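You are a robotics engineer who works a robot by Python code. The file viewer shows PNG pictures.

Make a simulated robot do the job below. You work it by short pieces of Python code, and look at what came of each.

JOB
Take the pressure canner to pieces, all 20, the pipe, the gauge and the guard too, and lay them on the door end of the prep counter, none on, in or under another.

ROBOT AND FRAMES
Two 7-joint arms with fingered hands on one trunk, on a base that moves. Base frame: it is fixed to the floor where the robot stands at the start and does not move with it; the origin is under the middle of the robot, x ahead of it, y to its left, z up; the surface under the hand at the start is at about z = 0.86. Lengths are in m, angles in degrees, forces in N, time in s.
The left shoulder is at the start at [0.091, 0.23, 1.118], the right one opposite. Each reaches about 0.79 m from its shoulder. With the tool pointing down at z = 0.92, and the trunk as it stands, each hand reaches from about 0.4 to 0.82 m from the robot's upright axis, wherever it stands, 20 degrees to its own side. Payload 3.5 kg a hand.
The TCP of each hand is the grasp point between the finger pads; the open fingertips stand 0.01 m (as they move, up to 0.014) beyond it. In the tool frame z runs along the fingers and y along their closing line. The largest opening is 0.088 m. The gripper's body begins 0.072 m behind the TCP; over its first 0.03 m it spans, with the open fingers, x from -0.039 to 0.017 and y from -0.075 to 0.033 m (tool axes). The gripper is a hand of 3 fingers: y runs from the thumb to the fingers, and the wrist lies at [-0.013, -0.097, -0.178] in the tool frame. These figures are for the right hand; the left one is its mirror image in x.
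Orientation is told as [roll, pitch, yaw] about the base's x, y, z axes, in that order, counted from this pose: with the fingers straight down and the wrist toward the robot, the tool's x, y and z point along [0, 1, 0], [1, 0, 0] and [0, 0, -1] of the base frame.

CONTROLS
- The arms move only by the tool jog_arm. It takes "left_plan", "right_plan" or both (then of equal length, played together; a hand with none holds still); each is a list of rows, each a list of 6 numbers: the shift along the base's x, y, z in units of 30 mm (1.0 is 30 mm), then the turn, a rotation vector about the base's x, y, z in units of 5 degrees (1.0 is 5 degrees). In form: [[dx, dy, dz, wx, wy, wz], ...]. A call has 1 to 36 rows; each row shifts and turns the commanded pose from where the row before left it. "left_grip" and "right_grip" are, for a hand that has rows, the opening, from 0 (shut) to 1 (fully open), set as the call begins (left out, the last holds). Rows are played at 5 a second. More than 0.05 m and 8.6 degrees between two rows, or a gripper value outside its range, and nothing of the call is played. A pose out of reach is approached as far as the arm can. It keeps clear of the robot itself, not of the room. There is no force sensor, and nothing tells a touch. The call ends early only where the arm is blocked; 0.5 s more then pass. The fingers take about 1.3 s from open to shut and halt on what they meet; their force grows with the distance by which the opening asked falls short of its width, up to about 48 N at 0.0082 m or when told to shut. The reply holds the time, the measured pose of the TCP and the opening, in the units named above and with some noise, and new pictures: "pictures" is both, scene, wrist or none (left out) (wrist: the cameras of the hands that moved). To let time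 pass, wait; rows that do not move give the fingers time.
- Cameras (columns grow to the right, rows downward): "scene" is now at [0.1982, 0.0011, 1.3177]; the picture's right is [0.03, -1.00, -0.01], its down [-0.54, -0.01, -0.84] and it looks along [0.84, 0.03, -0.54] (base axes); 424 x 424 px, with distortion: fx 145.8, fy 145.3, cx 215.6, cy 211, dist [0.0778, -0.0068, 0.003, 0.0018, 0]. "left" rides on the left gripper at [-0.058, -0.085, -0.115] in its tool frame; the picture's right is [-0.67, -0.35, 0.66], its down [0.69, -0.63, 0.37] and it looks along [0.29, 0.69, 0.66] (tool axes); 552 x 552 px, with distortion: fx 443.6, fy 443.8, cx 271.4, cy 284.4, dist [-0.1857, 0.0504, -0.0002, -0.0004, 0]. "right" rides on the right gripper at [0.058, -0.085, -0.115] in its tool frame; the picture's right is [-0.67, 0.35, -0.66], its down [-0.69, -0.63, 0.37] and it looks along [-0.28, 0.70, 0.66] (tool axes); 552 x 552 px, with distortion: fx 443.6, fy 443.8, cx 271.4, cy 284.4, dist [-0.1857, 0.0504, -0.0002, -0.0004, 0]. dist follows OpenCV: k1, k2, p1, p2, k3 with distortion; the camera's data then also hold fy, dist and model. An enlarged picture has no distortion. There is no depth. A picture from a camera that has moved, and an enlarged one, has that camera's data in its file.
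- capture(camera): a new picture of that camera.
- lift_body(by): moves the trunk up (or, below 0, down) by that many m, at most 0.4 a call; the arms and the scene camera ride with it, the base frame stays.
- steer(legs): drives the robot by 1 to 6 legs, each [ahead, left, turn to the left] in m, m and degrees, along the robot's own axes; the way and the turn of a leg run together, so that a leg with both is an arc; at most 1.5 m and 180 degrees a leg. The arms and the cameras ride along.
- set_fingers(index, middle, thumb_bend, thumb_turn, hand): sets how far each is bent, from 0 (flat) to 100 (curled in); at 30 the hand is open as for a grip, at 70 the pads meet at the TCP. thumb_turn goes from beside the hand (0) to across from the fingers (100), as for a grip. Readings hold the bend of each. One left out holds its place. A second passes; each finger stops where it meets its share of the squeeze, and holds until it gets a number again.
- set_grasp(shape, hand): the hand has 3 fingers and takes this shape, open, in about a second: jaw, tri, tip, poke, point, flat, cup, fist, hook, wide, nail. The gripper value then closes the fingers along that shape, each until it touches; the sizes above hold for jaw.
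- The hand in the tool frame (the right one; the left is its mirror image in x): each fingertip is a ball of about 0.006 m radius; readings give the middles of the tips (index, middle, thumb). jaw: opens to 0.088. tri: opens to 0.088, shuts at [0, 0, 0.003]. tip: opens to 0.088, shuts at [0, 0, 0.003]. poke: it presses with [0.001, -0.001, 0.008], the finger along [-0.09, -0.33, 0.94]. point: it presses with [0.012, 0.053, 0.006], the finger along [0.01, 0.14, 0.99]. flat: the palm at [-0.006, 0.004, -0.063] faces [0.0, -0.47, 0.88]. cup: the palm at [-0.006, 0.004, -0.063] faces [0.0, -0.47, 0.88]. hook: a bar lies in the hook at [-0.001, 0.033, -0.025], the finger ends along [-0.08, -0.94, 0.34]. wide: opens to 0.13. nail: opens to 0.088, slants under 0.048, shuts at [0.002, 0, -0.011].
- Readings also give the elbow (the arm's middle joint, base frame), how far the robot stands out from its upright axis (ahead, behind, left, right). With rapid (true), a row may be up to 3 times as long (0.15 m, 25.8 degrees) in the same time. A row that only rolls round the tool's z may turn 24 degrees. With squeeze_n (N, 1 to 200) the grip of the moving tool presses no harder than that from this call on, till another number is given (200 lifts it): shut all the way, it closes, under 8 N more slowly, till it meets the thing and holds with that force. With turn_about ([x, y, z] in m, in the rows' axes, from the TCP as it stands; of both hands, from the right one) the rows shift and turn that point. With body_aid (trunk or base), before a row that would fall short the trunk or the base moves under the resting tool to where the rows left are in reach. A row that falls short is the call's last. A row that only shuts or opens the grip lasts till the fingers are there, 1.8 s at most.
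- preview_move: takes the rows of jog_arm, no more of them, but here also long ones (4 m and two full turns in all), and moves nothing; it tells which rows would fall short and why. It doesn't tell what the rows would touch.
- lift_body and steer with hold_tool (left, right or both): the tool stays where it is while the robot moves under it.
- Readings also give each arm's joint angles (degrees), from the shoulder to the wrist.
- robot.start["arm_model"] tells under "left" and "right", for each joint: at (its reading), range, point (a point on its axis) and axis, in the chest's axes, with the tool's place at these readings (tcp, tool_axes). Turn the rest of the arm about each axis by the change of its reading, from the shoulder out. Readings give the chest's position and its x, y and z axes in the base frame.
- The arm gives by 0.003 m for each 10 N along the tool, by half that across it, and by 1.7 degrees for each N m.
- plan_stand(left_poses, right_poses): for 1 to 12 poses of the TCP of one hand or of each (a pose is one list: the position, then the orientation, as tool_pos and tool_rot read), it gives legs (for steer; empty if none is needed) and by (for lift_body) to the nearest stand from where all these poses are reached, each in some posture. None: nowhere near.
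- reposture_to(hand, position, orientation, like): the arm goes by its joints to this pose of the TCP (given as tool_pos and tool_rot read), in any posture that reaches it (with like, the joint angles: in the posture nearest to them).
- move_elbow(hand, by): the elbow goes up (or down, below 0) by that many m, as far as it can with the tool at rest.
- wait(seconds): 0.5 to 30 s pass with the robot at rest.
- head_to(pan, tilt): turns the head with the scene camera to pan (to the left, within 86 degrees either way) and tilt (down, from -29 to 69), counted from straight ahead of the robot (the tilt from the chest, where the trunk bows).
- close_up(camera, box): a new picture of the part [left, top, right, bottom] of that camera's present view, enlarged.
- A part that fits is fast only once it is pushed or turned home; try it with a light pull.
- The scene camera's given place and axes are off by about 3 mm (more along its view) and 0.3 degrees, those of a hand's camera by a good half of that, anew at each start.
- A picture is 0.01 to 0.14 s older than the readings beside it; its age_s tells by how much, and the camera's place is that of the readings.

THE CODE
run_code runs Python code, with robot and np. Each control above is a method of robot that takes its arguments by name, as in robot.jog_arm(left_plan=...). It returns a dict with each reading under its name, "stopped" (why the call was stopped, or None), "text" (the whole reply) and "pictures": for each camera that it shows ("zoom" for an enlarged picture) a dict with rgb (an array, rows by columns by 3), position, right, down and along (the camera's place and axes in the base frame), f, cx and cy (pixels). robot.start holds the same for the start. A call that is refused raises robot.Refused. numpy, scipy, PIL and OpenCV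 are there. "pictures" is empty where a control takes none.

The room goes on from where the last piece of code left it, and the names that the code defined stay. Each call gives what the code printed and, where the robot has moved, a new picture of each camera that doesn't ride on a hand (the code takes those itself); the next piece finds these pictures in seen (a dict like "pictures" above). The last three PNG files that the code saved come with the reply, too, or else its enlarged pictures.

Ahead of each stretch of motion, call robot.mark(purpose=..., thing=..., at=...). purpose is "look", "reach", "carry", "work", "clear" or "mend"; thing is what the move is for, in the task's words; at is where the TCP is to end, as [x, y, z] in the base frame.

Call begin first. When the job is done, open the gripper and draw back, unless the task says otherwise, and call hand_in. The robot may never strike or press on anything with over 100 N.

Request:
begin()

```text
The code runs in /workdir/runs/start0.
time_s: 0.0
left_tool_pos: [0.4796, 0.0411, 1.2355]
left_tool_rot: [0.1, 0.2, 0.2]
left_opening: 0.0875
left_shape: jaw
left_bend: [30.0, 30.0, 30.0, 97.0]
left_fingertips: [[-0.0051, 0.0488, 0.0016], [0.0092, 0.0506, 0.0027], [-0.0003, -0.0501, 0.0009]]
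left_joint angles: [139.9, 52.5, -75.5, 92.0, 135.4, -116.6, 109.9]
left_elbow: [0.2984, 0.314, 1.3198]
right_tool_pos: [0.4077, -0.3422, 1.2392]
right_tool_rot: [0.1, 0.1, -0.1]
right_opening: 0.0879
right_shape: jaw
right_bend: [30.0, 30.0, 30.0, 97.0]
right_fingertips: [[0.0052, 0.049, 0.002], [-0.0087, 0.0501, 0.0032], [0.0004, -0.0501, 0.0006]]
right_joint angles: [102.1, 98.3, -32.5, 106.4, 150.8, -134.3, 89.0]
right_elbow: [0.1731, -0.5031, 1.214]
trunk travel left (down, up): [-0.175, 0.28]
robot x, y, heading: [-0.0019, -0.0023, 0.3]
stands out: [0.544, 0.23, 0.374, 0.571]
chest position: [0.035, -0.0009, 1.094]
chest axes: [[0.9781, 0.0002, -0.208], [0.0, 1.0, 0.0011], [0.208, -0.0011, 0.9781]]
head pan, tilt: [1.6, 20.7]
at 0 s; pictures: scene
```

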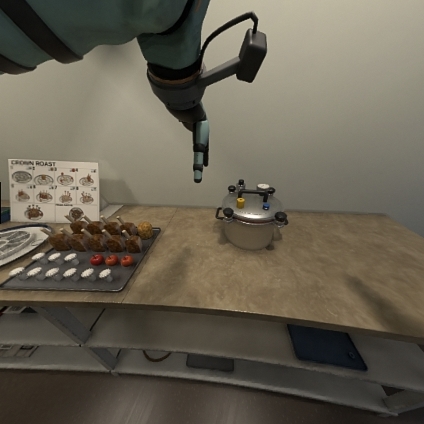

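```python
print(robot.start.keys())
print(robot.start['text'] if 'text' in robot.start else '')
print(robot.start['arm_model'])
from PIL import Image
def save(p,name,scale=1):
    im=Image.fromarray(p['rgb'])
    if scale!=1: im=im.resize((int(im.width*scale),int(im.height*scale)),Image.LANCZOS)
    im.save(name)
r=robot.close_up(camera='scene',box=[205,165,305,265])
print(r['text'])
p=r['pictures']['zoom']; print({k:v for k,v in p.items() if k!='rgb'}, p['rgb'].shape)
save(p,'z1.png')
r=robot.capture(camera='right'); save(r['pictures']['right'],'r.png')
r=robot.capture(camera='left'); save(r['pictures']['left'],'l.png')
```

```text
dict_keys(['stopped', 'text', 'time_s', 'left_tool_pos', 'left_tool_rot', 'left_opening', 'left_shape', 'left_bend', 'left_fingertips', 'left_joint angles', 'left_elbow', 'right_tool_pos', 'right_tool_rot', 'right_opening', 'right_shape', 'right_bend', 'right_fingertips', 'right_joint angles', 'right_elbow', 'trunk travel left (down, up)', 'robot x, y, heading', 'stands out', 'chest position', 'chest axes', 'head pan, tilt', 'pictures', 'arm_model'])
time_s: 0.0
left_tool_pos: [0.4796, 0.0411, 1.2355]
left_tool_rot: [0.1, 0.2, 0.2]
left_opening: 0.0875
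left_shape: jaw
left_bend: [30.0, 30.0, 30.0, 97.0]
left_fingertips: [[-0.0051, 0.0488, 0.0016], [0.0092, 0.0506, 0.0027], [-0.0003, -0.0501, 0.0009]]
left_joint angles: [139.9, 52.5, -75.5, 92.0, 135.4, -116.6, 109.9]
left_elbow: [0.2984, 0.314, 1.3198]
right_tool_pos: [0.4077, -0.3422, 1.2392]
right_tool_rot: [0.1, 0.1, -0.1]
right_opening: 0.0879
right_shape: jaw
right_bend: [30.0, 30.0, 30.0, 97.0]
right_fingertips: [[0.0052, 0.049, 0.002], [-0.0087, 0.0501, 0.0032], [0.0004, -0.0501, 0.0006]]
right_joint angles: [102.1, 98.3, -32.5, 106.4, 150.8, -134.3, 89.0]
right_elbow: [0.1731, -0.5031, 1.214]
trunk travel left (down, up): [-0.175, 0.28]
robot x, y, heading: [-0.0019, -0.0023, 0.3]
stands out: [0.544, 0.23, 0.374, 0.571]
chest position: [0.035, -0.0009, 1.094]
chest axes: [[0.9781, 0.0002, -0.208], [0.0, 1.0, 0.0011], [0.208, -0.0011, 0.9781]]
head pan, tilt: [1.6, 20.7]
{'left': {'at': [139.92, 52.54, -75.49, 92.0, 135.42, -116.63, 109.88], 'range': [[-66.0, 170.0], [-23.0, 147.0], [-147.0, 147.0], [2.0, 144.0], [-164.0, 164.0], [-164.0, 164.0], [-172.0, 172.0]], 'point': [[0.0364, 0.1742, 0.0005], [0.0491, 0.2312, 0.034], [0.0964, 0.2646, 0.1035], [0.2114, 0.3156, 0.275], [0.2403, 0.2392, 0.3254], [0.2694, 0.0564, 0.3846], [0.311, 0.0563, 0.3486]], 'axis': [[0.0007, -0.9557, -0.2945], [-0.7671, -0.1895, 0.6129], [-0.5228, -0.3691, -0.7684], [0.8358, -0.0445, -0.5473], [-0.1494, 0.9407, -0.3047], [-0.9113, 0.2935, -0.2887], [-0.756, 0.0006, 0.6546]], 'slides': [False, False, False, False, False, False, False], 'tcp': [0.4014, 0.0435, 0.2311], 'tool_axes': [[-0.0007, 1.0, -0.0017], [0.9777, 0.001, 0.2098], [0.2098, -0.0015, -0.9777]]}, 'right': {'at': [102.12, 98.27, -32.49, 106.44, 150.78, -134.26, 88.96], 'range': [[-66.0, 170.0], [-23.0, 147.0], [-147.0, 147.0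], [2.0, 144.0], [-164.0, 164.0], [-164.0, 164.0], [-172.0, 172.0]], 'point': [[0.0363, -0.1718, 0.0009], [0.0557, -0.2321, 0.024], [0.0693, -0.3164, 0.0533], [0.1107, -0.503, 0.1469], [0.1435, -0.4704, 0.2309], [0.1985, -0.3525, 0.3754], [0.24, -0.3525, 0.3394]], 'axis': [[-0.0011, -0.955, 0.2965], [0.2129, -0.29, -0.9331], [0.1503, -0.9339, 0.3245], [-0.9287, -0.0208, 0.3702], [0.2826, 0.6068, 0.743], [0.9447, -0.0167, 0.3275], [0.7562, -0.0012, -0.6543]], 'slides': [False, False, False, False, False, False, False], 'tcp': [0.3306, -0.34, 0.2219], 'tool_axes': [[0.0012, 1.0, -0.0005], [0.9777, -0.0011, 0.2102], [0.2102, -0.0007, -0.9777]]}}
4.27 times; it has an f, cx and cy of its own
{'position': array([1.9820e-01, 1.1000e-03, 1.3177e+00]), 'right': array([ 0.0265, -0.9996, -0.0067]), 'down': array([-0.5396, -0.0086, -0.8419]), 'along': array([ 0.8415,  0.026 , -0.5396]), 'f': 622.0, 'cx': 49.4, 'cy': 195.8, 'age_s': 0.054} (424, 424, 3)
at 0 s; pictures: z1.png, r.png, l.png
```

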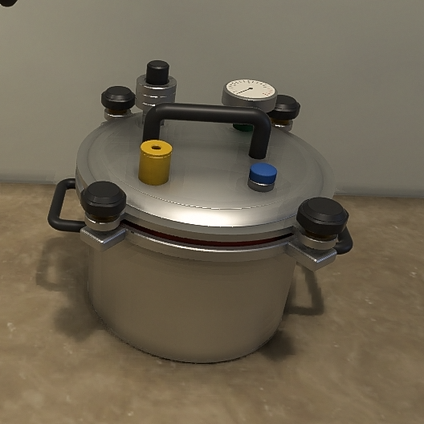

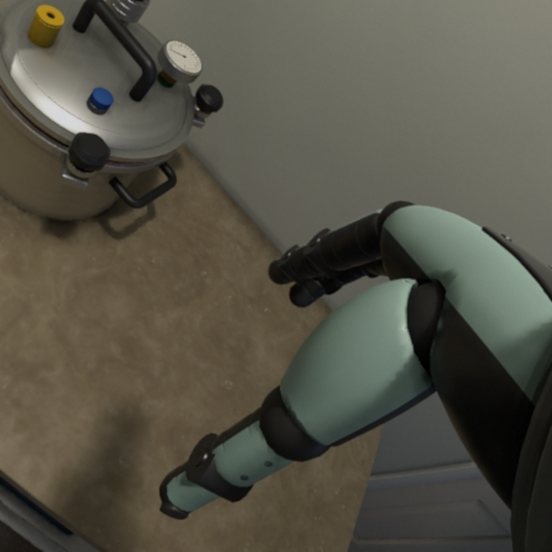

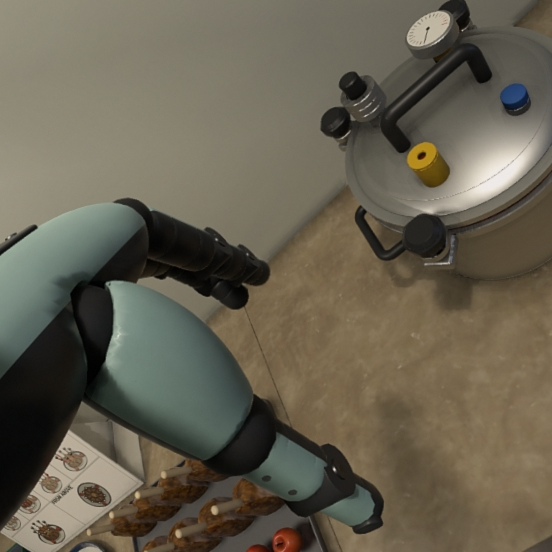

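```python
def zoom(cam,box,name,scale=2):
    r=robot.close_up(camera=cam,box=box); p=r['pictures']['zoom']; save(p,name,scale); return p
pzl=zoom('left',[310,0,552,242],'a.png',1.6)
pzr=zoom('right',[0,0,240,240],'b.png',1.6)
pzs=zoom('scene',[215,172,290,247],'c.png',2)
```

```text
at 0 s; pictures: a.png, b.png, c.png
```

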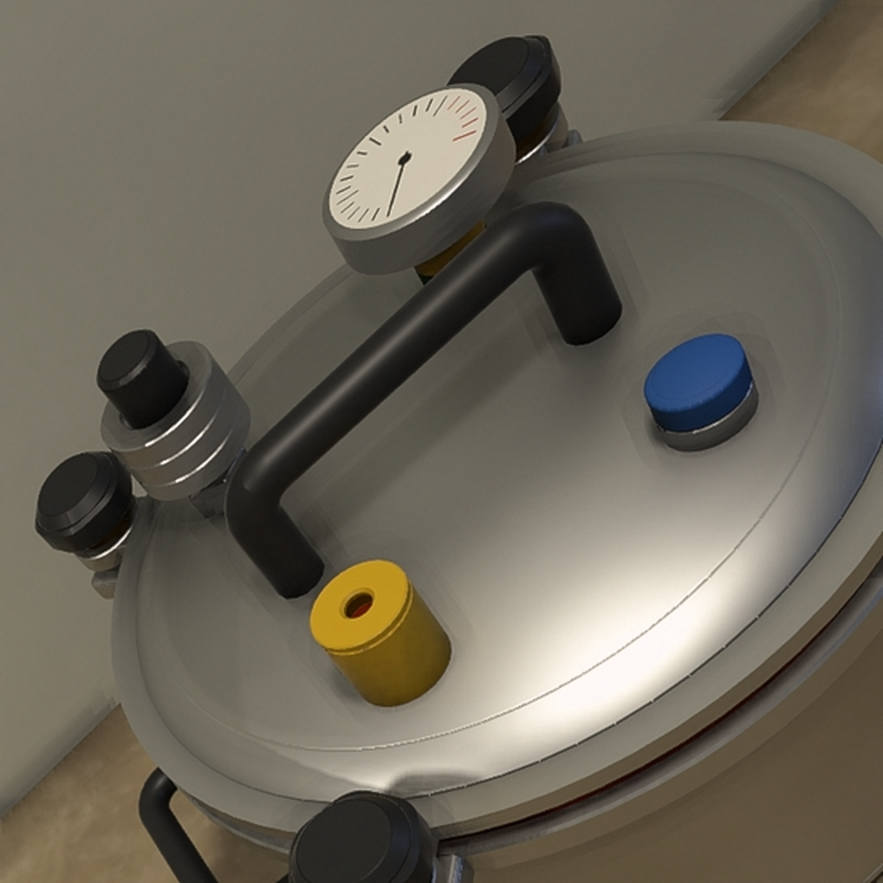

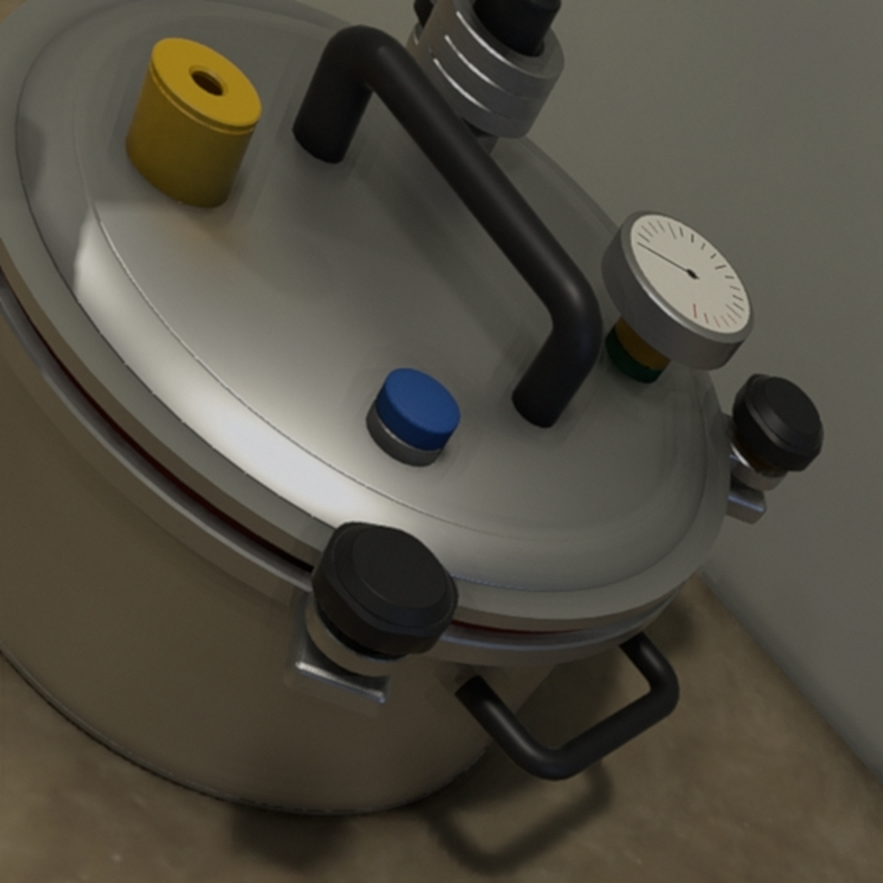

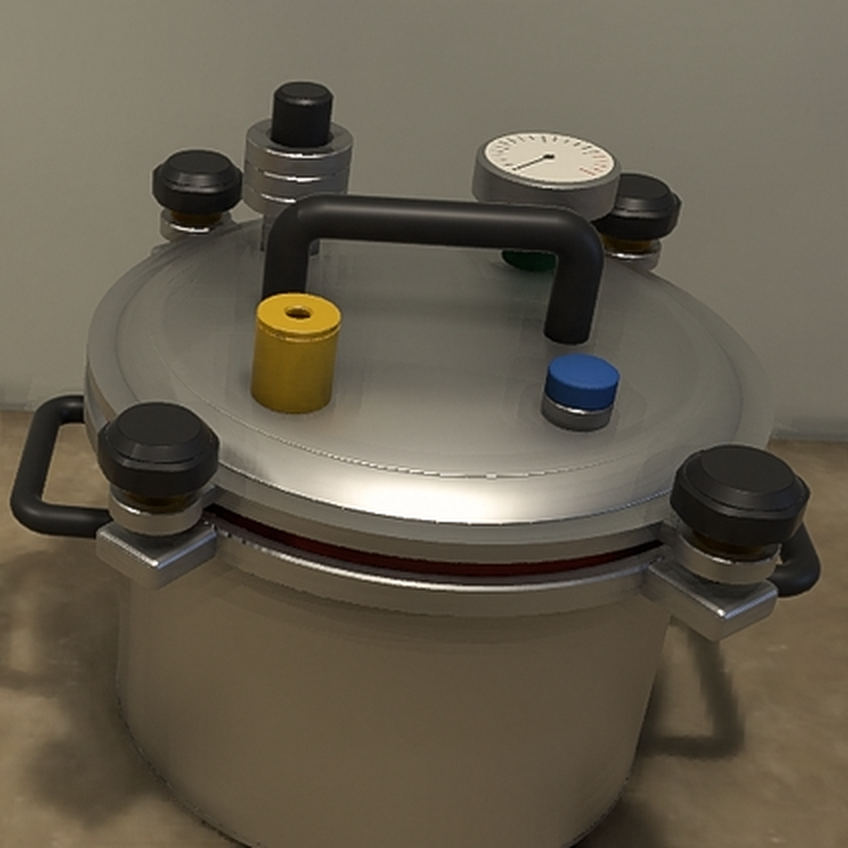

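```python
s0=robot.capture(camera='scene')['pictures']['scene']; save(s0,'s0.png',2)
print({k:v for k,v in s0.items() if k!='rgb'})
l0=robot.capture(camera='left')['pictures']['left']; r0=robot.capture(camera='right')['pictures']['right']
print({k:v for k,v in l0.items() if k!='rgb'})
print({k:v for k,v in r0.items() if k!='rgb'})
robot.mark(purpose='look',thing='door end of the prep counter',at=[0.4077,-0.3422,1.2392])
r=robot.head_to(pan=-35,tilt=25)
s1=r['pictures']['scene']; save(s1,'s1.png',2)
print(r['text'])
```

```text
{'position': array([1.9820e-01, 1.1000e-03, 1.3177e+00]), 'right': array([ 0.0265, -0.9996, -0.0067]), 'down': array([-0.5396, -0.0086, -0.8419]), 'along': array([ 0.8415,  0.026 , -0.5396]), 'f': 145.8, 'cx': 215.6, 'cy': 211.0, 'fy': 145.3, 'dist': array([ 0.0778, -0.0068,  0.003 ,  0.0018,  0.    ]), 'model': 'radial', 'age_s': 0.054}
{'position': array([ 0.3962, -0.0169,  1.3489]), 'right': array([-0.3489, -0.6697, -0.6556]), 'down': array([-0.6302,  0.6855, -0.3647]), 'along': array([ 0.6936,  0.2859, -0.6612]), 'f': 443.6, 'cx': 271.4, 'cy': 284.4, 'fy': 443.8, 'dist': array([-0.1857,  0.0504, -0.0002, -0.0004,  0.    ]), 'model': 'radial', 'age_s': 0.049}
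{'position': array([ 0.3233, -0.2855,  1.3547]), 'right': array([ 0.3488, -0.6705,  0.6548]), 'down': array([-0.6308, -0.6847, -0.3651]), 'along': array([ 0.6932, -0.2857, -0.6618]), 'f': 443.6, 'cx': 271.4, 'cy': 284.4, 'fy': 443.8, 'dist': array([-0.1857,  0.0504, -0.0002, -0.0004,  0.    ]), 'model': 'radial', 'age_s': 0.028}
time_s: 1.4
left_tool_pos: [0.4796, 0.0409, 1.2356]
left_tool_rot: [0.2, 0.2, 0.2]
left_opening: 0.0875
left_shape: jaw
left_bend: [30.0, 30.0, 30.0, 97.0]
left_fingertips: [[-0.0051, 0.0488, 0.0016], [0.0092, 0.0506, 0.0027], [-0.0003, -0.0501, 0.0009]]
left_joint angles: [140.0, 52.5, -75.5, 91.9, 135.5, -116.7, 109.9]
left_elbow: [0.2984, 0.314, 1.3198]
right_tool_pos: [0.4081, -0.3425, 1.2394]
right_tool_rot: [0.1, 0.1, -0.1]
right_opening: 0.0879
right_shape: jaw
right_bend: [30.0, 30.0, 30.0, 97.0]
right_fingertips: [[0.0052, 0.049, 0.002], [-0.0087, 0.0501, 0.0032], [0.0004, -0.0501, 0.0006]]
right_joint angles: [102.2, 98.2, -32.5, 106.3, 150.8, -134.3, 88.9]
right_elbow: [0.1744, -0.5064, 1.2143]
trunk travel left (down, up): [-0.175, 0.28]
robot x, y, heading: [-0.0019, -0.0023, 0.3]
stands out: [0.544, 0.23, 0.373, 0.571]
chest position: [0.035, -0.0009, 1.094]
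chest axes: [[0.9781, 0.0002, -0.208], [0.0, 1.0, 0.0011], [0.208, -0.0011, 0.9781]]
head pan, tilt: [-35.0, 25.1]
at 1 s; pictures: scene, s0.png, s1.png
```

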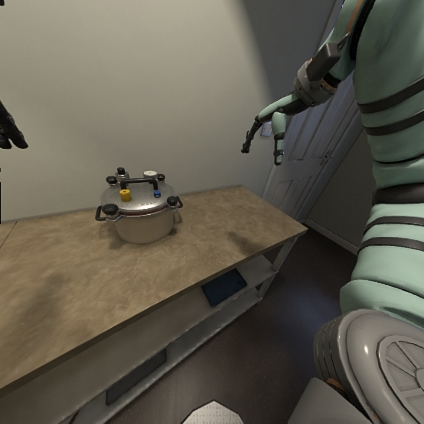

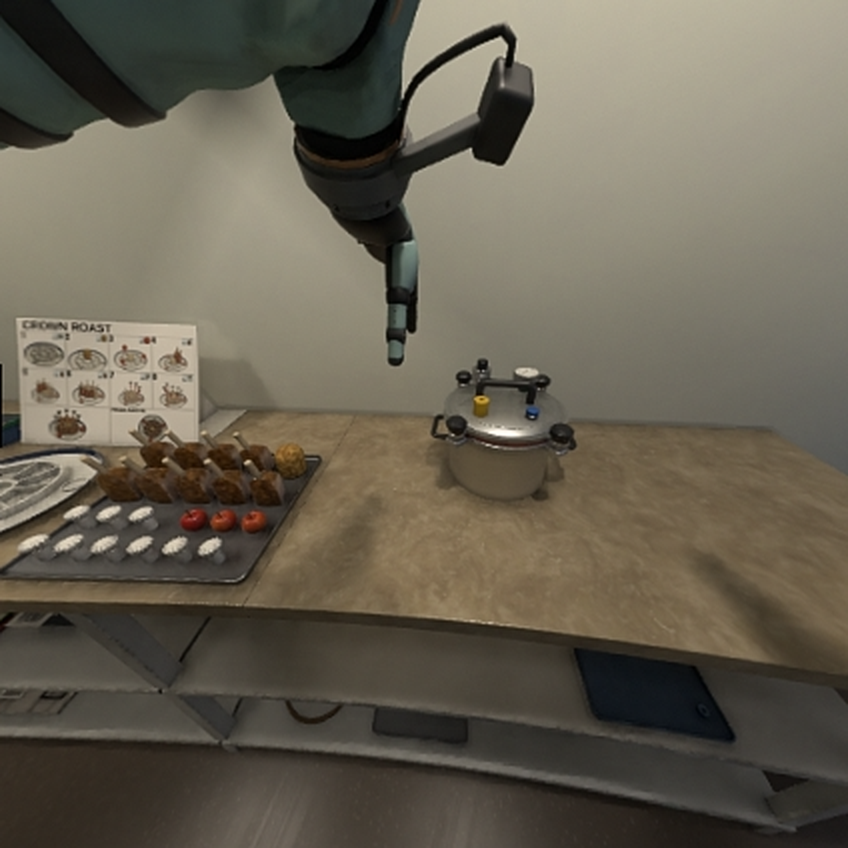

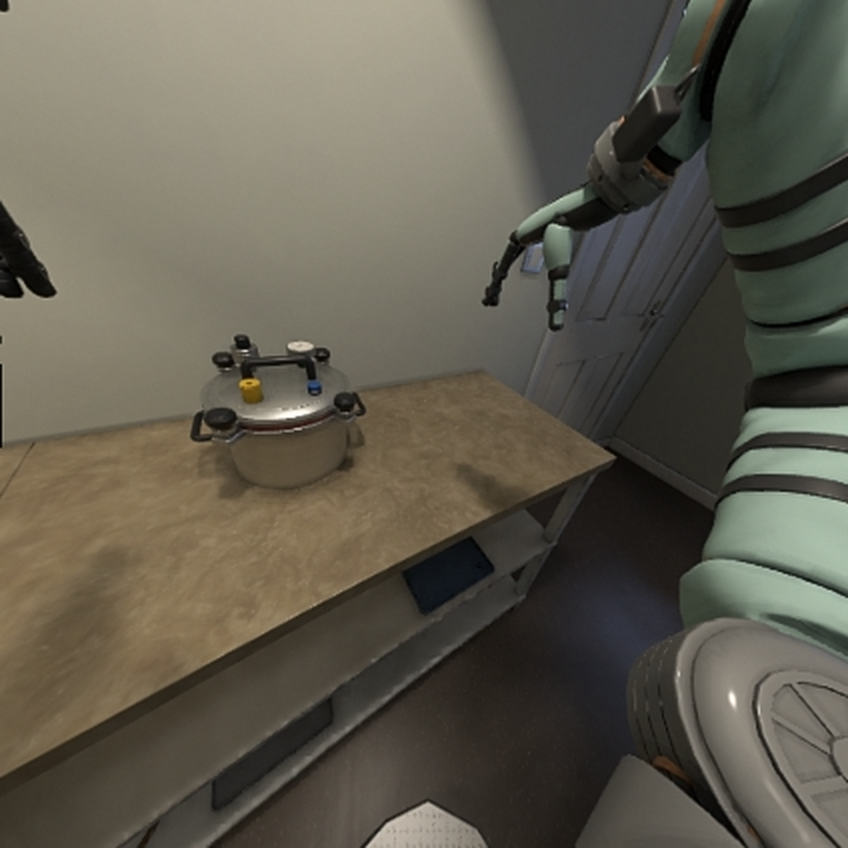

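```python
import cv2
def ray(p,u,v):
    f=p['f']; fy=p.get('fy',f)
    if 'dist' in p and p['dist'] is not None:
        K=np.array([[f,0,p['cx']],[0,fy,p['cy']],[0,0,1]])
        xy=cv2.undistortPointsIter(np.array([[[u,v]]],float),K,np.array(p['dist'],float),None,None,(cv2.TERM_CRITERIA_COUNT|cv2.TERM_CRITERIA_EPS,100,1e-9))[0,0]
    else:
        xy=np.array([(u-p['cx'])/f,(v-p['cy'])/fy])
    d=xy[0]*np.array(p['right'])+xy[1]*np.array(p['down'])+np.array(p['along'])
    return np.array(p['position']),d/np.linalg.norm(d)
def onz(p,u,v,z):
    o,d=ray(p,u,v); return o+d*(z-o[2])/d[2]
def proj(p,X):
    X=np.atleast_2d(np.array(X,float))-np.array(p['position'])
    c=np.stack([X@np.array(p['right']),X@np.array(p['down']),X@np.array(p['along'])],1)
    x=c[:,0]/c[:,2]; y=c[:,1]/c[:,2]
    if 'dist' in p and p['dist'] is not None:
        k1,k2,p1,p2,k3=p['dist']; r2=x*x+y*y; rad=1+k1*r2+k2*r2**2+k3*r2**3
        x,y=x*rad+2*p1*x*y+p2*(r2+2*x*x), y*rad+p1*(r2+2*y*y)+2*p2*x*y
    return np.stack([x*p['f']+p['cx'],y*p.get('fy',p['f'])+p['cy']],1).squeeze()
def tri(*obs):
    A=np.zeros((3,3)); b=np.zeros(3); R=[]
    for p,u,v in obs:
        o,d=ray(p,u,v); M=np.eye(3)-np.outer(d,d); A+=M; b+=M@o; R.append((o,d))
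    X=np.linalg.solve(A,b)
    return X.round(4),[round(float(np.linalg.norm(np.cross(X-o,d))),4) for o,d in R]
np.set_printoptions(precision=4,suppress=True)
for n,(u,v) in dict(farR=(485,371),nearR=(617,459),seamfar=(35,442),near1=(0,772),near2=(300,612)).items():
    print(n,onz(s1,u/2,v/2,0.86))
for n,(u,v) in dict(seamfar=(353,416),seamnear=(245,605),farR=(772,428),near=(600,641),potfront=(500,499)).items():
    print(n,onz(s0,u/2,v/2,0.86))
def L(u,v): return (pzl,u/1.6,v/1.6)
def Rr(u,v): return (pzr,u/1.6,v/1.6)
def S(u,v): return (pzs,u/2,v/2)
print('yellow',tri(L(358,604),Rr(207,81),S(298,312)))
print('blue',tri(L(695,369),Rr(419,399),S(583,367)))
print('gauge',tri(L(405,159),Rr(691,273),S(549,157)))
print('weight',tri(L(128,356),S(303,91)))
print('kFL',tri(L(76,487),S(197,163)))
print('kFR',tri(L(490,68),Rr(786,414),S(638,184)))
print('kNL',tri(L(347,845),S(158,425)))
print('kNR',tri(Rr(392,566),S(745,469)))
```

```text
farR [ 0.8817 -0.852   0.86  ]
nearR [ 0.3527 -0.8122  0.86  ]
seamfar [0.9539 0.249  0.86  ]
near1 [0.4158 0.1727 0.86  ]
near2 [ 0.4011 -0.0595  0.86  ]
seamfar [0.9421 0.259  0.86  ]
seamnear [0.4208 0.2782 0.86  ]
farR [ 0.9021 -0.8561  0.86  ]
near [ 0.3892 -0.2092  0.86  ]
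potfront [ 0.623  -0.1246  0.86  ]
yellow (array([ 0.6732, -0.0752,  1.0632]), [0.0015, 0.0014, 0.0013])
blue (array([ 0.6596, -0.1664,  1.0509]), [0.0012, 0.002, 0.0009])
gauge (array([ 0.7764, -0.1792,  1.0747]), [0.0018, 0.0015, 0.0011])
weight (array([ 0.7915, -0.0888,  1.094 ]), [0.0007, 0.0007])
kFL (array([ 0.8323, -0.0548,  1.0477]), [0.0003, 0.0003])
kFR (array([ 0.8103, -0.2276,  1.0477]), [0.0032, 0.0042, 0.0012])
kNL (array([ 0.6293, -0.0285,  1.0478]), [0.0012, 0.0012])
kNR (array([ 0.6056, -0.2002,  1.0484]), [0.0007, 0.0007])
at 1 s; pictures: none, as the robot has not moved
```

```python
def zat(cam,X,half,name=None,scale=1):
    p=robot.capture(camera=cam)['pictures'][cam]
    u,v=proj(p,X); W=p['rgb'].shape[1]
    u=float(np.clip(u,half,W-half)); v=float(np.clip(v,half,W-half))
    r=robot.close_up(camera=cam,box=[int(u-half),int(v-half),int(u-half)+2*half,int(v-half)+2*half]); q=r['pictures']['zoom']
    if name: save(q,name,scale)
    return q
def upright(p,gamma=0.7):
    # rotate picture so that world z is up
    ang=np.degrees(np.arctan2(p['right'][2],-p['down'][2]))
    a=(255*(p['rgb']/255.)**gamma).astype(np.uint8)
    return Image.fromarray(a).rotate(ang,resample=Image.BICUBIC)
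def sheet(ims,name,cols=2,size=552):
    rows=(len(ims)+cols-1)//cols
    S_=Image.new('RGB',(cols*size,rows*size))
    for i,im in enumerate(ims):
        if isinstance(im,dict): im=Image.fromarray(im['rgb'])
        S_.paste(im.resize((size,size),Image.LANCZOS),((i%cols)*size,(i//cols)*size))
    S_.save(name)
P=dict(yellow=[0.6732,-0.0752,1.05],blue=[0.6596,-0.1664,1.045],gauge=[0.7764,-0.1792,1.06],weight=[0.7915,-0.0888,1.065],kFL=[0.8323,-0.0548,1.03],kFR=[0.8103,-0.2276,1.03],kNL=[0.6293,-0.0285,1.03],kNR=[0.6056,-0.2002,1.03])
sheet([upright(zat('left',P[k],46)) for k in ['kNL','weight','yellow','blue']],'a.png')
sheet([upright(zat('right',P[k],46)) for k in ['kNR','gauge','kFR','weight']],'b.png')
```

```text
at 1 s; pictures: a.png, b.png
```

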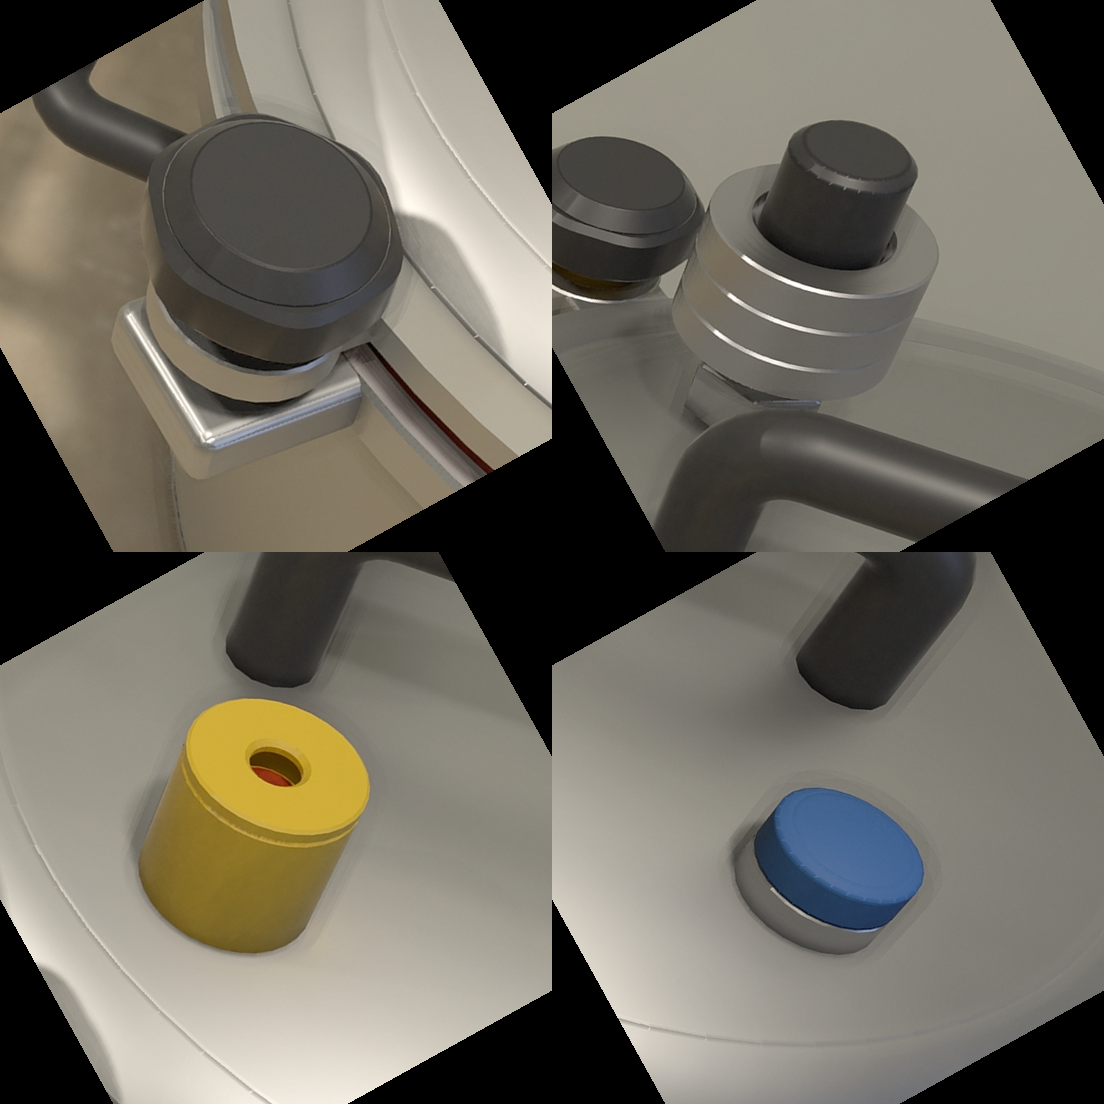

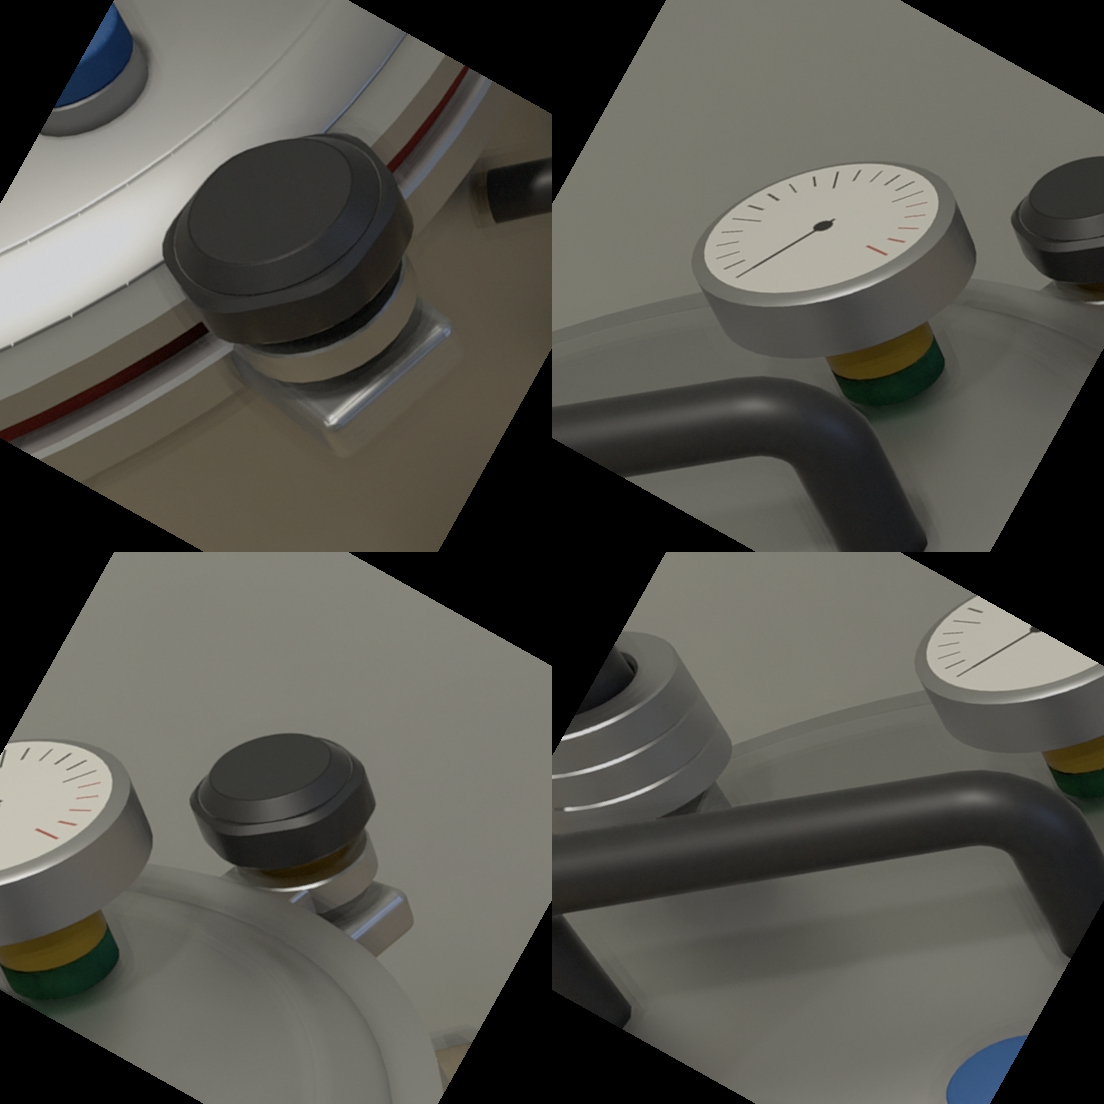

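```python
from scipy.spatial.transform import Rotation as Rot
R0=np.array([[0,1,0],[1,0,0],[0,0,-1.]]).T
def RM(rpy): return Rot.from_euler('xyz',rpy,degrees=True).as_matrix()@R0
def RPY(R): return Rot.from_matrix(R@R0.T).as_euler('xyz',degrees=True)
AM=robot.start['arm_model']
def rodr(a,t):
    K=np.array([[0,-a[2],a[1]],[a[2],0,-a[0]],[-a[1],a[0],0]]); return np.eye(3)+np.sin(t)*K+(1-np.cos(t))*K@K
def fk(h,q):
    m=AM[h]; R=np.eye(3); t=np.zeros(3); pts=[];axs=[]
    for i in range(7):
        a=np.array(m['axis'][i]); a=a/np.linalg.norm(a); p=np.array(m['point'][i])
        pts.append(R@p+t); axs.append(R@a)
        Ri=rodr(a,np.radians(q[i]-m['at'][i])); t=t+R@(p-Ri@p); R=R@Ri
    return R@np.array(m['tcp'])+t, R@np.array(m['tool_axes']).T, np.array(pts), np.array(axs)
st=r
def chest(st): return np.array(st['chest position']), np.array(st['chest axes']).T
cp,cR=chest(st)
p_,R_,pts,axs=fk('right',st['right_joint angles']); print(cp+cR@p_,RPY(cR@R_), np.linalg.norm(pts[3]-pts[1]),np.linalg.norm(pts[5]-pts[3]))
def rows_between(p0,Ra,p1,Rb,n):
    d=(np.array(p1)-np.array(p0))/0.03/n; w=Rot.from_matrix(Rb@Ra.T).as_rotvec(degrees=True)/5/n
    return [list(map(float,np.r_[d,w]))]*n
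p0=np.array(st['right_tool_pos']); Ra=RM(st['right_tool_rot'])
for tgt in ([0.55,-0.2,1.04],[0.65,-0.1,1.04],[0.72,-0.2,1.04]):
  for sg in (1,-1):
    rows=rows_between(p0,Ra,tgt,RM([0,0,0]),1)+[[0,0,0,0,0,sg*2]]*20
    print(tgt,sg,robot.preview_move(right_plan=rows)['text'][:600])
```

```text
[ 0.4047 -0.3411  1.2425] [ 0.0732 -0.159   0.0025] 0.3025164793482754 0.2873522912950182
[0.55, -0.2, 1.04] 1 right hand would fall short: row 13, 14, 15, 16, 17, 18, 19, 20, 21 (row 13: joint 5 at its end (1 is at the shoulder); short by 0.001 m and 8.0 degrees; another posture of the arm reaches the last pose; with body_aid the robot looks for a place from which the rows are in reach)
right fingertips at the last pose, as now bent (base frame): [[0.505, -0.22, 1.04], [0.499, -0.208, 1.039], [0.596, -0.182, 1.041]]
[0.55, -0.2, 1.04] -1 right hand would fall short: row 12, 13, 14, 15, 16, 17, 18, 19, 20, 21 (row 12: joint 5, 7 at its end (1 is at the shoulder); short by 0.002 m and 10.0 degrees; another posture of the arm reaches the last pose; with body_aid the robot looks for a place from which the rows are in reach)
right fingertips at the last pose, as now bent (base frame): [[0.502, -0.187, 1.04], [0.505, -0.173, 1.039], [0.596, -0.216, 1.041]]
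[0.65, -0.1, 1.04] 1 right hand would fall short: row 12, 13, 14, 15, 16, 17, 18, 19, 20, 21 (row 12: the arm is stretched; short by 0.002 m and 12.0 degrees; no clear posture reaches the last pose from here; it does with the base 0.2 m ahead and 0.0 to the left; with body_aid the robot looks for a place from which the rows are in reach)
right fingertips at the last pose, as now bent (base frame): [[0.605, -0.12, 1.04], [0.599, -0.108, 1.039], [0.696, -0.082, 1.041]]
[0.65, -0.1, 1.04] -1 right hand would fall short: row 10, 11, 12, 13, 14, 15, 16, 17, 18, 19, 20, 21 (row 10: the arm is stretched; short by 0.002 m and 5.0 degrees; no clear posture reaches the last pose from here; it does with the base 0.2 m ahead and 0.0 to the left; with body_aid the robot looks for a place from which the rows are in reach)
right fingertips at the last pose, as now bent (base frame): [[0.602, -0.087, 1.04], [0.605, -0.073, 1.039], [0.696, -0.116, 1.041]]
[0.72, -0.2, 1.04] 1 right hand would fall short: row 7, 8, 9, 10, 11, 12, 13, 14, 15, 16, 17, 18, 19, 20, 21 (row 7: the arm is stretched; short by 0.003 m and 5.0 degrees; no clear posture reaches the last pose from here; it does with the base 0.2 m ahead and 0.0 to the left; with body_aid the robot looks for a place from which the rows are in reach)
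right fingertips at the last pose, as now bent (base frame): [[0.675, -0.22, 1.04], [0.669, -0.208, 1.039], [0.766, -0.182, 1.041]]
[0.72, -0.2, 1.04] -1 right hand would fall short: row 8, 9, 10, 11, 12, 13, 14, 15, 16, 17, 18, 19, 20, 21 (row 8: the arm is stretched; short by 0.002 m and 7.0 degrees; no clear posture reaches the last pose from here; it does with the base 0.2 m ahead and 0.0 to the left; with body_aid the robot looks for a place from which the rows are in reach)
right fingertips at the last pose, as now bent (base frame): [[0.672, -0.187, 1.04], [0.675, -0.173, 1.039], [0.766, -0.216, 1.041]]
at 1 s; pictures: scene
```

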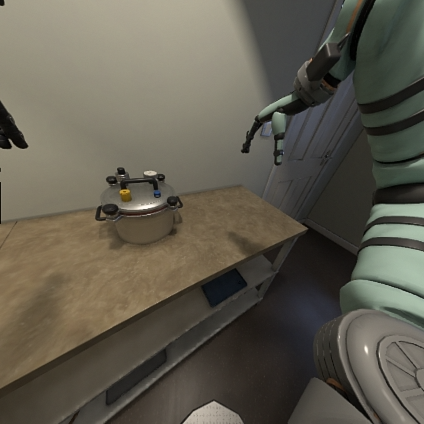

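```python
for z in (0.05,0.2,0.3,0.45): print(z,onz(s1,428/2,803/2,z))
# shelves: front-right leg foot, shelf edges
print('leg foot',onz(s1,522/2,600/2,0.0), onz(s1,522/2,600/2,0.1), onz(s1,522/2,600/2,0.15))
print('tri leg', tri((s1,553/2,545/2),(s0,848/2,783/2)))
poses=[]
for X in ([0.8323,-0.0548,1.04],[0.8103,-0.2276,1.04],[0.6056,-0.2002,1.04]):
    for y in (-50,90): poses.append(X+[0,0,y])
poses+= [[0.55,-0.7,0.88,0,0,-30],[0.76,-0.65,0.9,0,0,-30],[0.5,-0.4,0.88,0,0,0],[0.8,-0.4,0.88,0,0,0]]
print(robot.plan_stand(right_poses=poses)['text'])
print(robot.plan_stand(right_poses=poses[:6])['text'])
q=robot.close_up(camera='scene',box=[120,250,294,424])['pictures']['zoom']; sheet([upright(q)],'a.png',1,800)
```

```text
0.05 [ 0.1949 -0.2353  0.05  ]
0.2 [ 0.1931 -0.2138  0.2   ]
0.3 [ 0.1919 -0.1995  0.3   ]
0.45 [ 0.1901 -0.178   0.45  ]
leg foot [ 0.3848 -0.859   0.    ] [ 0.3692 -0.7978  0.1   ] [ 0.3614 -0.7672  0.15  ]
tri leg (array([-0.0088,  0.7495,  2.2212]), [0.018, 0.018])
legs: [[0.15, -0.3, 0.0], [0.0, 0.0, 90.0]]
by: 0.2
legs: [[0.075, -0.075, 0.0], [0.0, 0.0, 60.0]]
by: 0.0
at 1 s; pictures: scene, a.png
```

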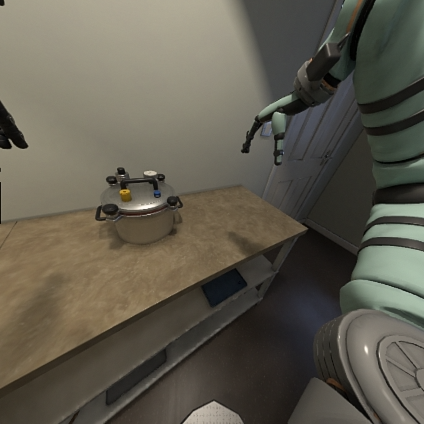

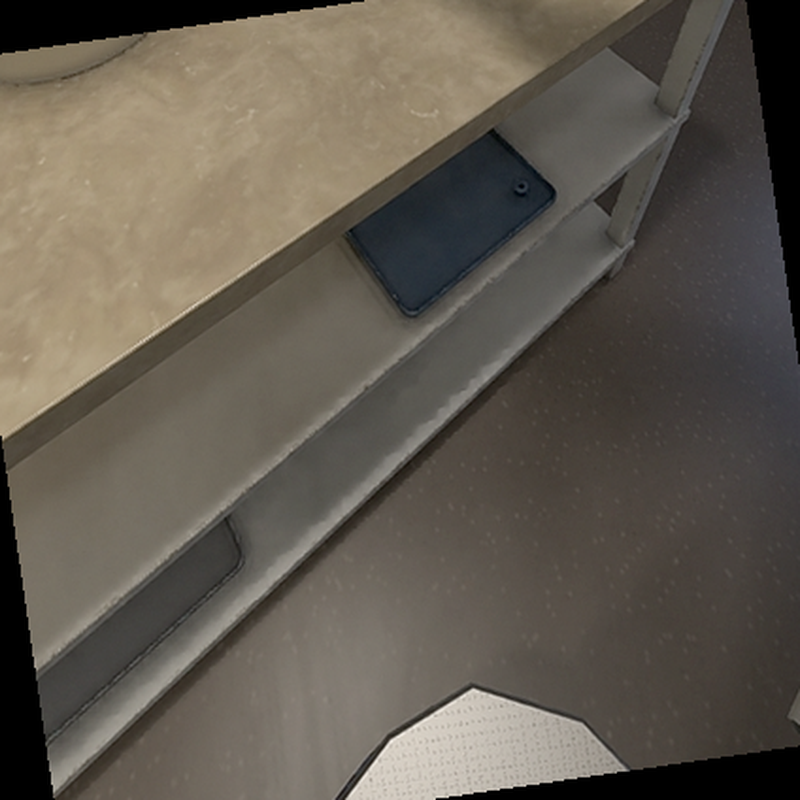

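```python
robot.mark(purpose='look',thing='pressure canner and the room in front of the base',at=[0.4077,-0.3422,1.2392])
r=robot.head_to(pan=-8,tilt=42); st=r
s2=r['pictures']['scene']; save(s2,'a.png',2)
print({k:v for k,v in s2.items() if k!='rgb'})
```

```text
{'position': array([ 0.1813, -0.0132,  1.2873]), 'right': array([-0.1377, -0.9901,  0.0281]), 'down': array([-0.8022,  0.0948, -0.5894]), 'along': array([ 0.5809, -0.1037, -0.8073]), 'f': 145.8, 'cx': 215.6, 'cy': 211.0, 'fy': 145.3, 'dist': array([ 0.0778, -0.0068,  0.003 ,  0.0018,  0.    ]), 'model': 'radial', 'age_s': 0.053}
at 3 s; pictures: scene, a.png
```

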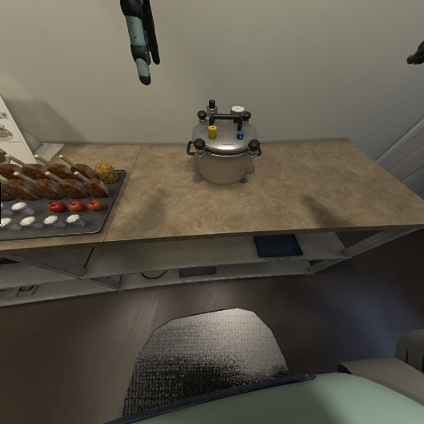

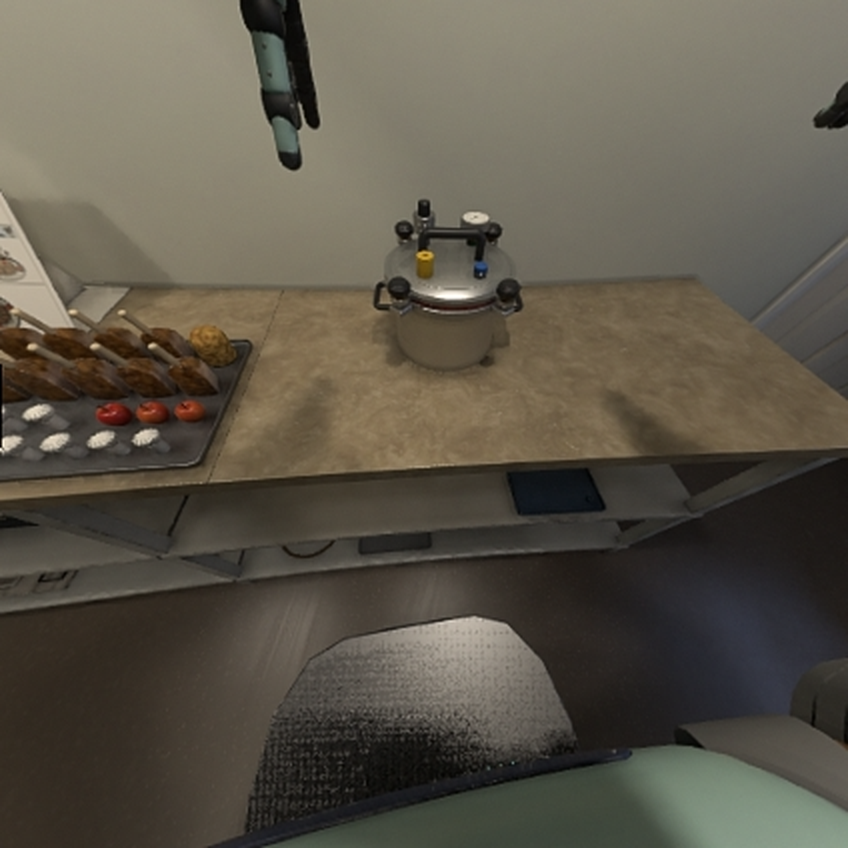

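```python
print('base corner',tri((s1,428/2,803/2),(s2,477/2,616/2)))
for z in (0.1,0.2,0.3):
    print(z,[onz(s2,u/2,v/2,z).round(3) for u,v in [(477,616),(345,638),(305,660),(507,624),(575,740)]])
print('low shelf corner',tri((s1,522/2,594/2),(s2,624/2,545/2)), tri((s1,553/2,545/2),(s2,697/2,515/2)))
for z in (0.1,0.15): print([onz(s2,u/2,v/2,z).round(3) for u,v in [(240,579),(430,561),(624,547)]])
print([onz(s2,u/2,v/2,0.86).round(3) for u,v in [(207,484),(450,464),(700,452),(283,291),(697,278)]])

LIM={h:np.array(AM[h]['range']) for h in AM}
def ik(h,q0,p,R,iters=60,margin=3):
    q=np.array(q0,float)
    for it in range(iters):
        t,Rc,pts,axs=fk(h,q)
        e=np.r_[p-t,0.2*Rot.from_matrix(R@Rc.T).as_rotvec()]
        if np.linalg.norm(e)<3e-4: return q,True
        J=np.vstack([np.cross(axs,t-pts).T,0.2*axs.T])
        act=np.ones(7,bool)
        for k in range(3):
            Jm=J*act
            dq=np.degrees(Jm.T@np.linalg.solve(Jm@Jm.T+1e-4*np.eye(6),e))
            bad=((q+dq<LIM[h][:,0]+margin)&(dq<0))|((q+dq>LIM[h][:,1]-margin)&(dq>0))
            if not (bad&act).any(): break
            act&=~bad
        q=np.clip(q+np.clip(dq,-15,15),LIM[h][:,0]+margin,LIM[h][:,1]-margin)
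    return q,False
def yawrange(h,base,X,dz=0,q0=None):
    bx,by,bh=base; Rb=Rot.from_euler('z',bh,degrees=True).as_matrix()
    c=np.array([bx,by,0])+Rb@np.array([0.037,0,1.094+dz]); C=Rb@Rot.from_euler('y',12,degrees=True).as_matrix().T.T
    C=Rb@Rot.from_euler('y',12,degrees=True).as_matrix()
    p=C.T@(np.array(X)-c); q0=robot.start[h+'_joint angles']
    sh=c+C@np.array(AM[h]['point'][1]); y0=np.degrees(np.arctan2(X[1]-sh[1],X[0]-sh[0])); y0=round(y0/10)*10
    qq,ok=ik(h,q0,p,C.T@RM([0,0,y0]),200)
    if not ok: return None
    out=[]
    for sg in (-1,1):
        q=qq;y=y0
        while abs(y)<220:
            q,ok=ik(h,q,p,C.T@RM([0,0,y+sg*10]))
            if not ok: break
            y+=sg*10
        out.append(y)
    return out
T=dict(P); T.update(a=[0.47,-0.4,0.87],b=[0.45,-0.75,0.87],c=[0.74,-0.68,0.9],d=[0.82,-0.4,0.87],e=[0.5,-0.2,0.87])
for base in [(0.12,0,0),(0.12,-0.1,0),(0.12,-0.15,15),(0.1,-0.2,30)]:
    print(base,{k:yawrange('right',base,X) for k,X in T.items()})
```

```text
base corner (array([ 0.2004, -0.1567,  0.4953]), [0.0183, 0.0183])
0.1 [array([ 0.226, -0.206,  0.1  ]), array([0.231, 0.222, 0.1  ]), array([0.199, 0.337, 0.1  ]), array([ 0.194, -0.299,  0.1  ]), array([-0.061, -0.403,  0.1  ])]
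0.2 [array([ 0.222, -0.19 ,  0.2  ]), array([0.227, 0.202, 0.2  ]), array([0.197, 0.307, 0.2  ]), array([ 0.193, -0.275,  0.2  ]), array([-0.041, -0.37 ,  0.2  ])]
0.3 [array([ 0.219, -0.174,  0.3  ]), array([0.222, 0.182, 0.3  ]), array([0.196, 0.278, 0.3  ]), array([ 0.192, -0.251,  0.3  ]), array([-0.02 , -0.337,  0.3  ])]
low shelf corner (array([ 0.3938, -0.8619,  0.0252]), [0.0027, 0.0027]) (array([ 0.3619, -0.7601,  0.5103]), [0.0006, 0.0006])
[array([0.45 , 0.582, 0.1  ]), array([ 0.407, -0.073,  0.1  ]), array([ 0.372, -0.807,  0.1  ])]
[array([0.439, 0.557, 0.15 ]), array([ 0.397, -0.071,  0.15 ]), array([ 0.364, -0.774,  0.15 ])]
[array([0.416, 0.279, 0.86 ]), array([ 0.4  , -0.087,  0.86 ]), array([ 0.377, -0.5  ,  0.86 ]), array([0.943, 0.249, 0.86 ]), array([ 0.886, -0.847,  0.86 ])]
(0.12, 0, 0) {'yellow': [-70, 120], 'blue': [-90, 110], 'gauge': [-90, 90], 'weight': [-60, 80], 'kFL': [-40, 50], 'kFR': [-80, 70], 'kNL': [-70, 130], 'kNR': [-80, 100], 'a': None, 'b': None, 'c': None, 'd': [-80, 30], 'e': None}
(0.12, -0.1, 0) {'yellow': [-70, 140], 'blue': [-70, 120], 'gauge': [-70, 90], 'weight': [-40, 70], 'kFL': [10, 30], 'kFR': [-70, 70], 'kNL': None, 'kNR': [-80, 120], 'a': None, 'b': None, 'c': [-100, 20], 'd': [-80, 50], 'e': None}
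(0.12, -0.15, 15) {'yellow': [-60, 130], 'blue': [-70, 120], 'gauge': [-80, 120], 'weight': [-60, 100], 'kFL': [-30, 70], 'kFR': [-80, 100], 'kNL': [-50, 140], 'kNR': [-60, 120], 'a': None, 'b': None, 'c': [-130, 50], 'd': [-120, 90], 'e': None}
(0.1, -0.2, 30) {'yellow': [-60, 130], 'blue': [-50, 120], 'gauge': [-70, 120], 'weight': [-70, 110], 'kFL': [-40, 90], 'kFR': [-80, 120], 'kNL': [-50, 150], 'kNR': [-40, 120], 'a': None, 'b': None, 'c': None, 'd': [-100, 110], 'e': None}
at 3 s; pictures: none, as the robot has not moved
```

```python
robot.mark(purpose='reach',thing='pressure canner',at=[0.52,-0.34,1.24])
r=robot.steer(legs=[[0.135,0.035,-3.6]]); st=r
print(r['text'])
s3=r['pictures']['scene']
pzs2=zat('scene',[0.72,-0.128,1.02],48,'a.png',2.2)
l1=robot.capture(camera='left')['pictures']['left']; r1=robot.capture(camera='right')['pictures']['right']
sheet([l1,r1],'b.png')
```

```text
time_s: 4.5
left_tool_pos: [0.6197, 0.0418, 1.234]
left_tool_rot: [0.1, 0.2, -3.5]
left_opening: 0.0875
left_shape: jaw
left_bend: [30.0, 30.0, 30.0, 97.0]
left_fingertips: [[-0.0051, 0.0488, 0.0016], [0.0092, 0.0506, 0.0027], [-0.0003, -0.0501, 0.0009]]
left_joint angles: [139.9, 52.4, -75.5, 91.8, 135.5, -116.7, 109.8]
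left_elbow: [0.4543, 0.3224, 1.319]
right_tool_pos: [0.5253, -0.3378, 1.239]
right_tool_rot: [0.2, 0.3, -3.7]
right_opening: 0.088
right_shape: jaw
right_bend: [30.0, 30.0, 30.0, 97.0]
right_fingertips: [[0.0052, 0.049, 0.002], [-0.0087, 0.0501, 0.0032], [0.0004, -0.0501, 0.0006]]
right_joint angles: [102.1, 98.2, -32.5, 106.3, 150.8, -134.3, 89.0]
right_elbow: [0.2775, -0.4832, 1.2141]
trunk travel left (down, up): [-0.175, 0.28]
robot x, y, heading: [0.1374, 0.0318, -3.6]
stands out: [0.547, 0.265, 0.373, 0.571]
chest position: [0.1734, 0.0273, 1.0946]
chest axes: [[0.9758, -0.0619, -0.2099], [0.0634, 0.998, 0.0007], [0.2095, -0.014, 0.9777]]
head pan, tilt: [-8.1, 42.0]
at 5 s; pictures: scene, a.png, b.png
```

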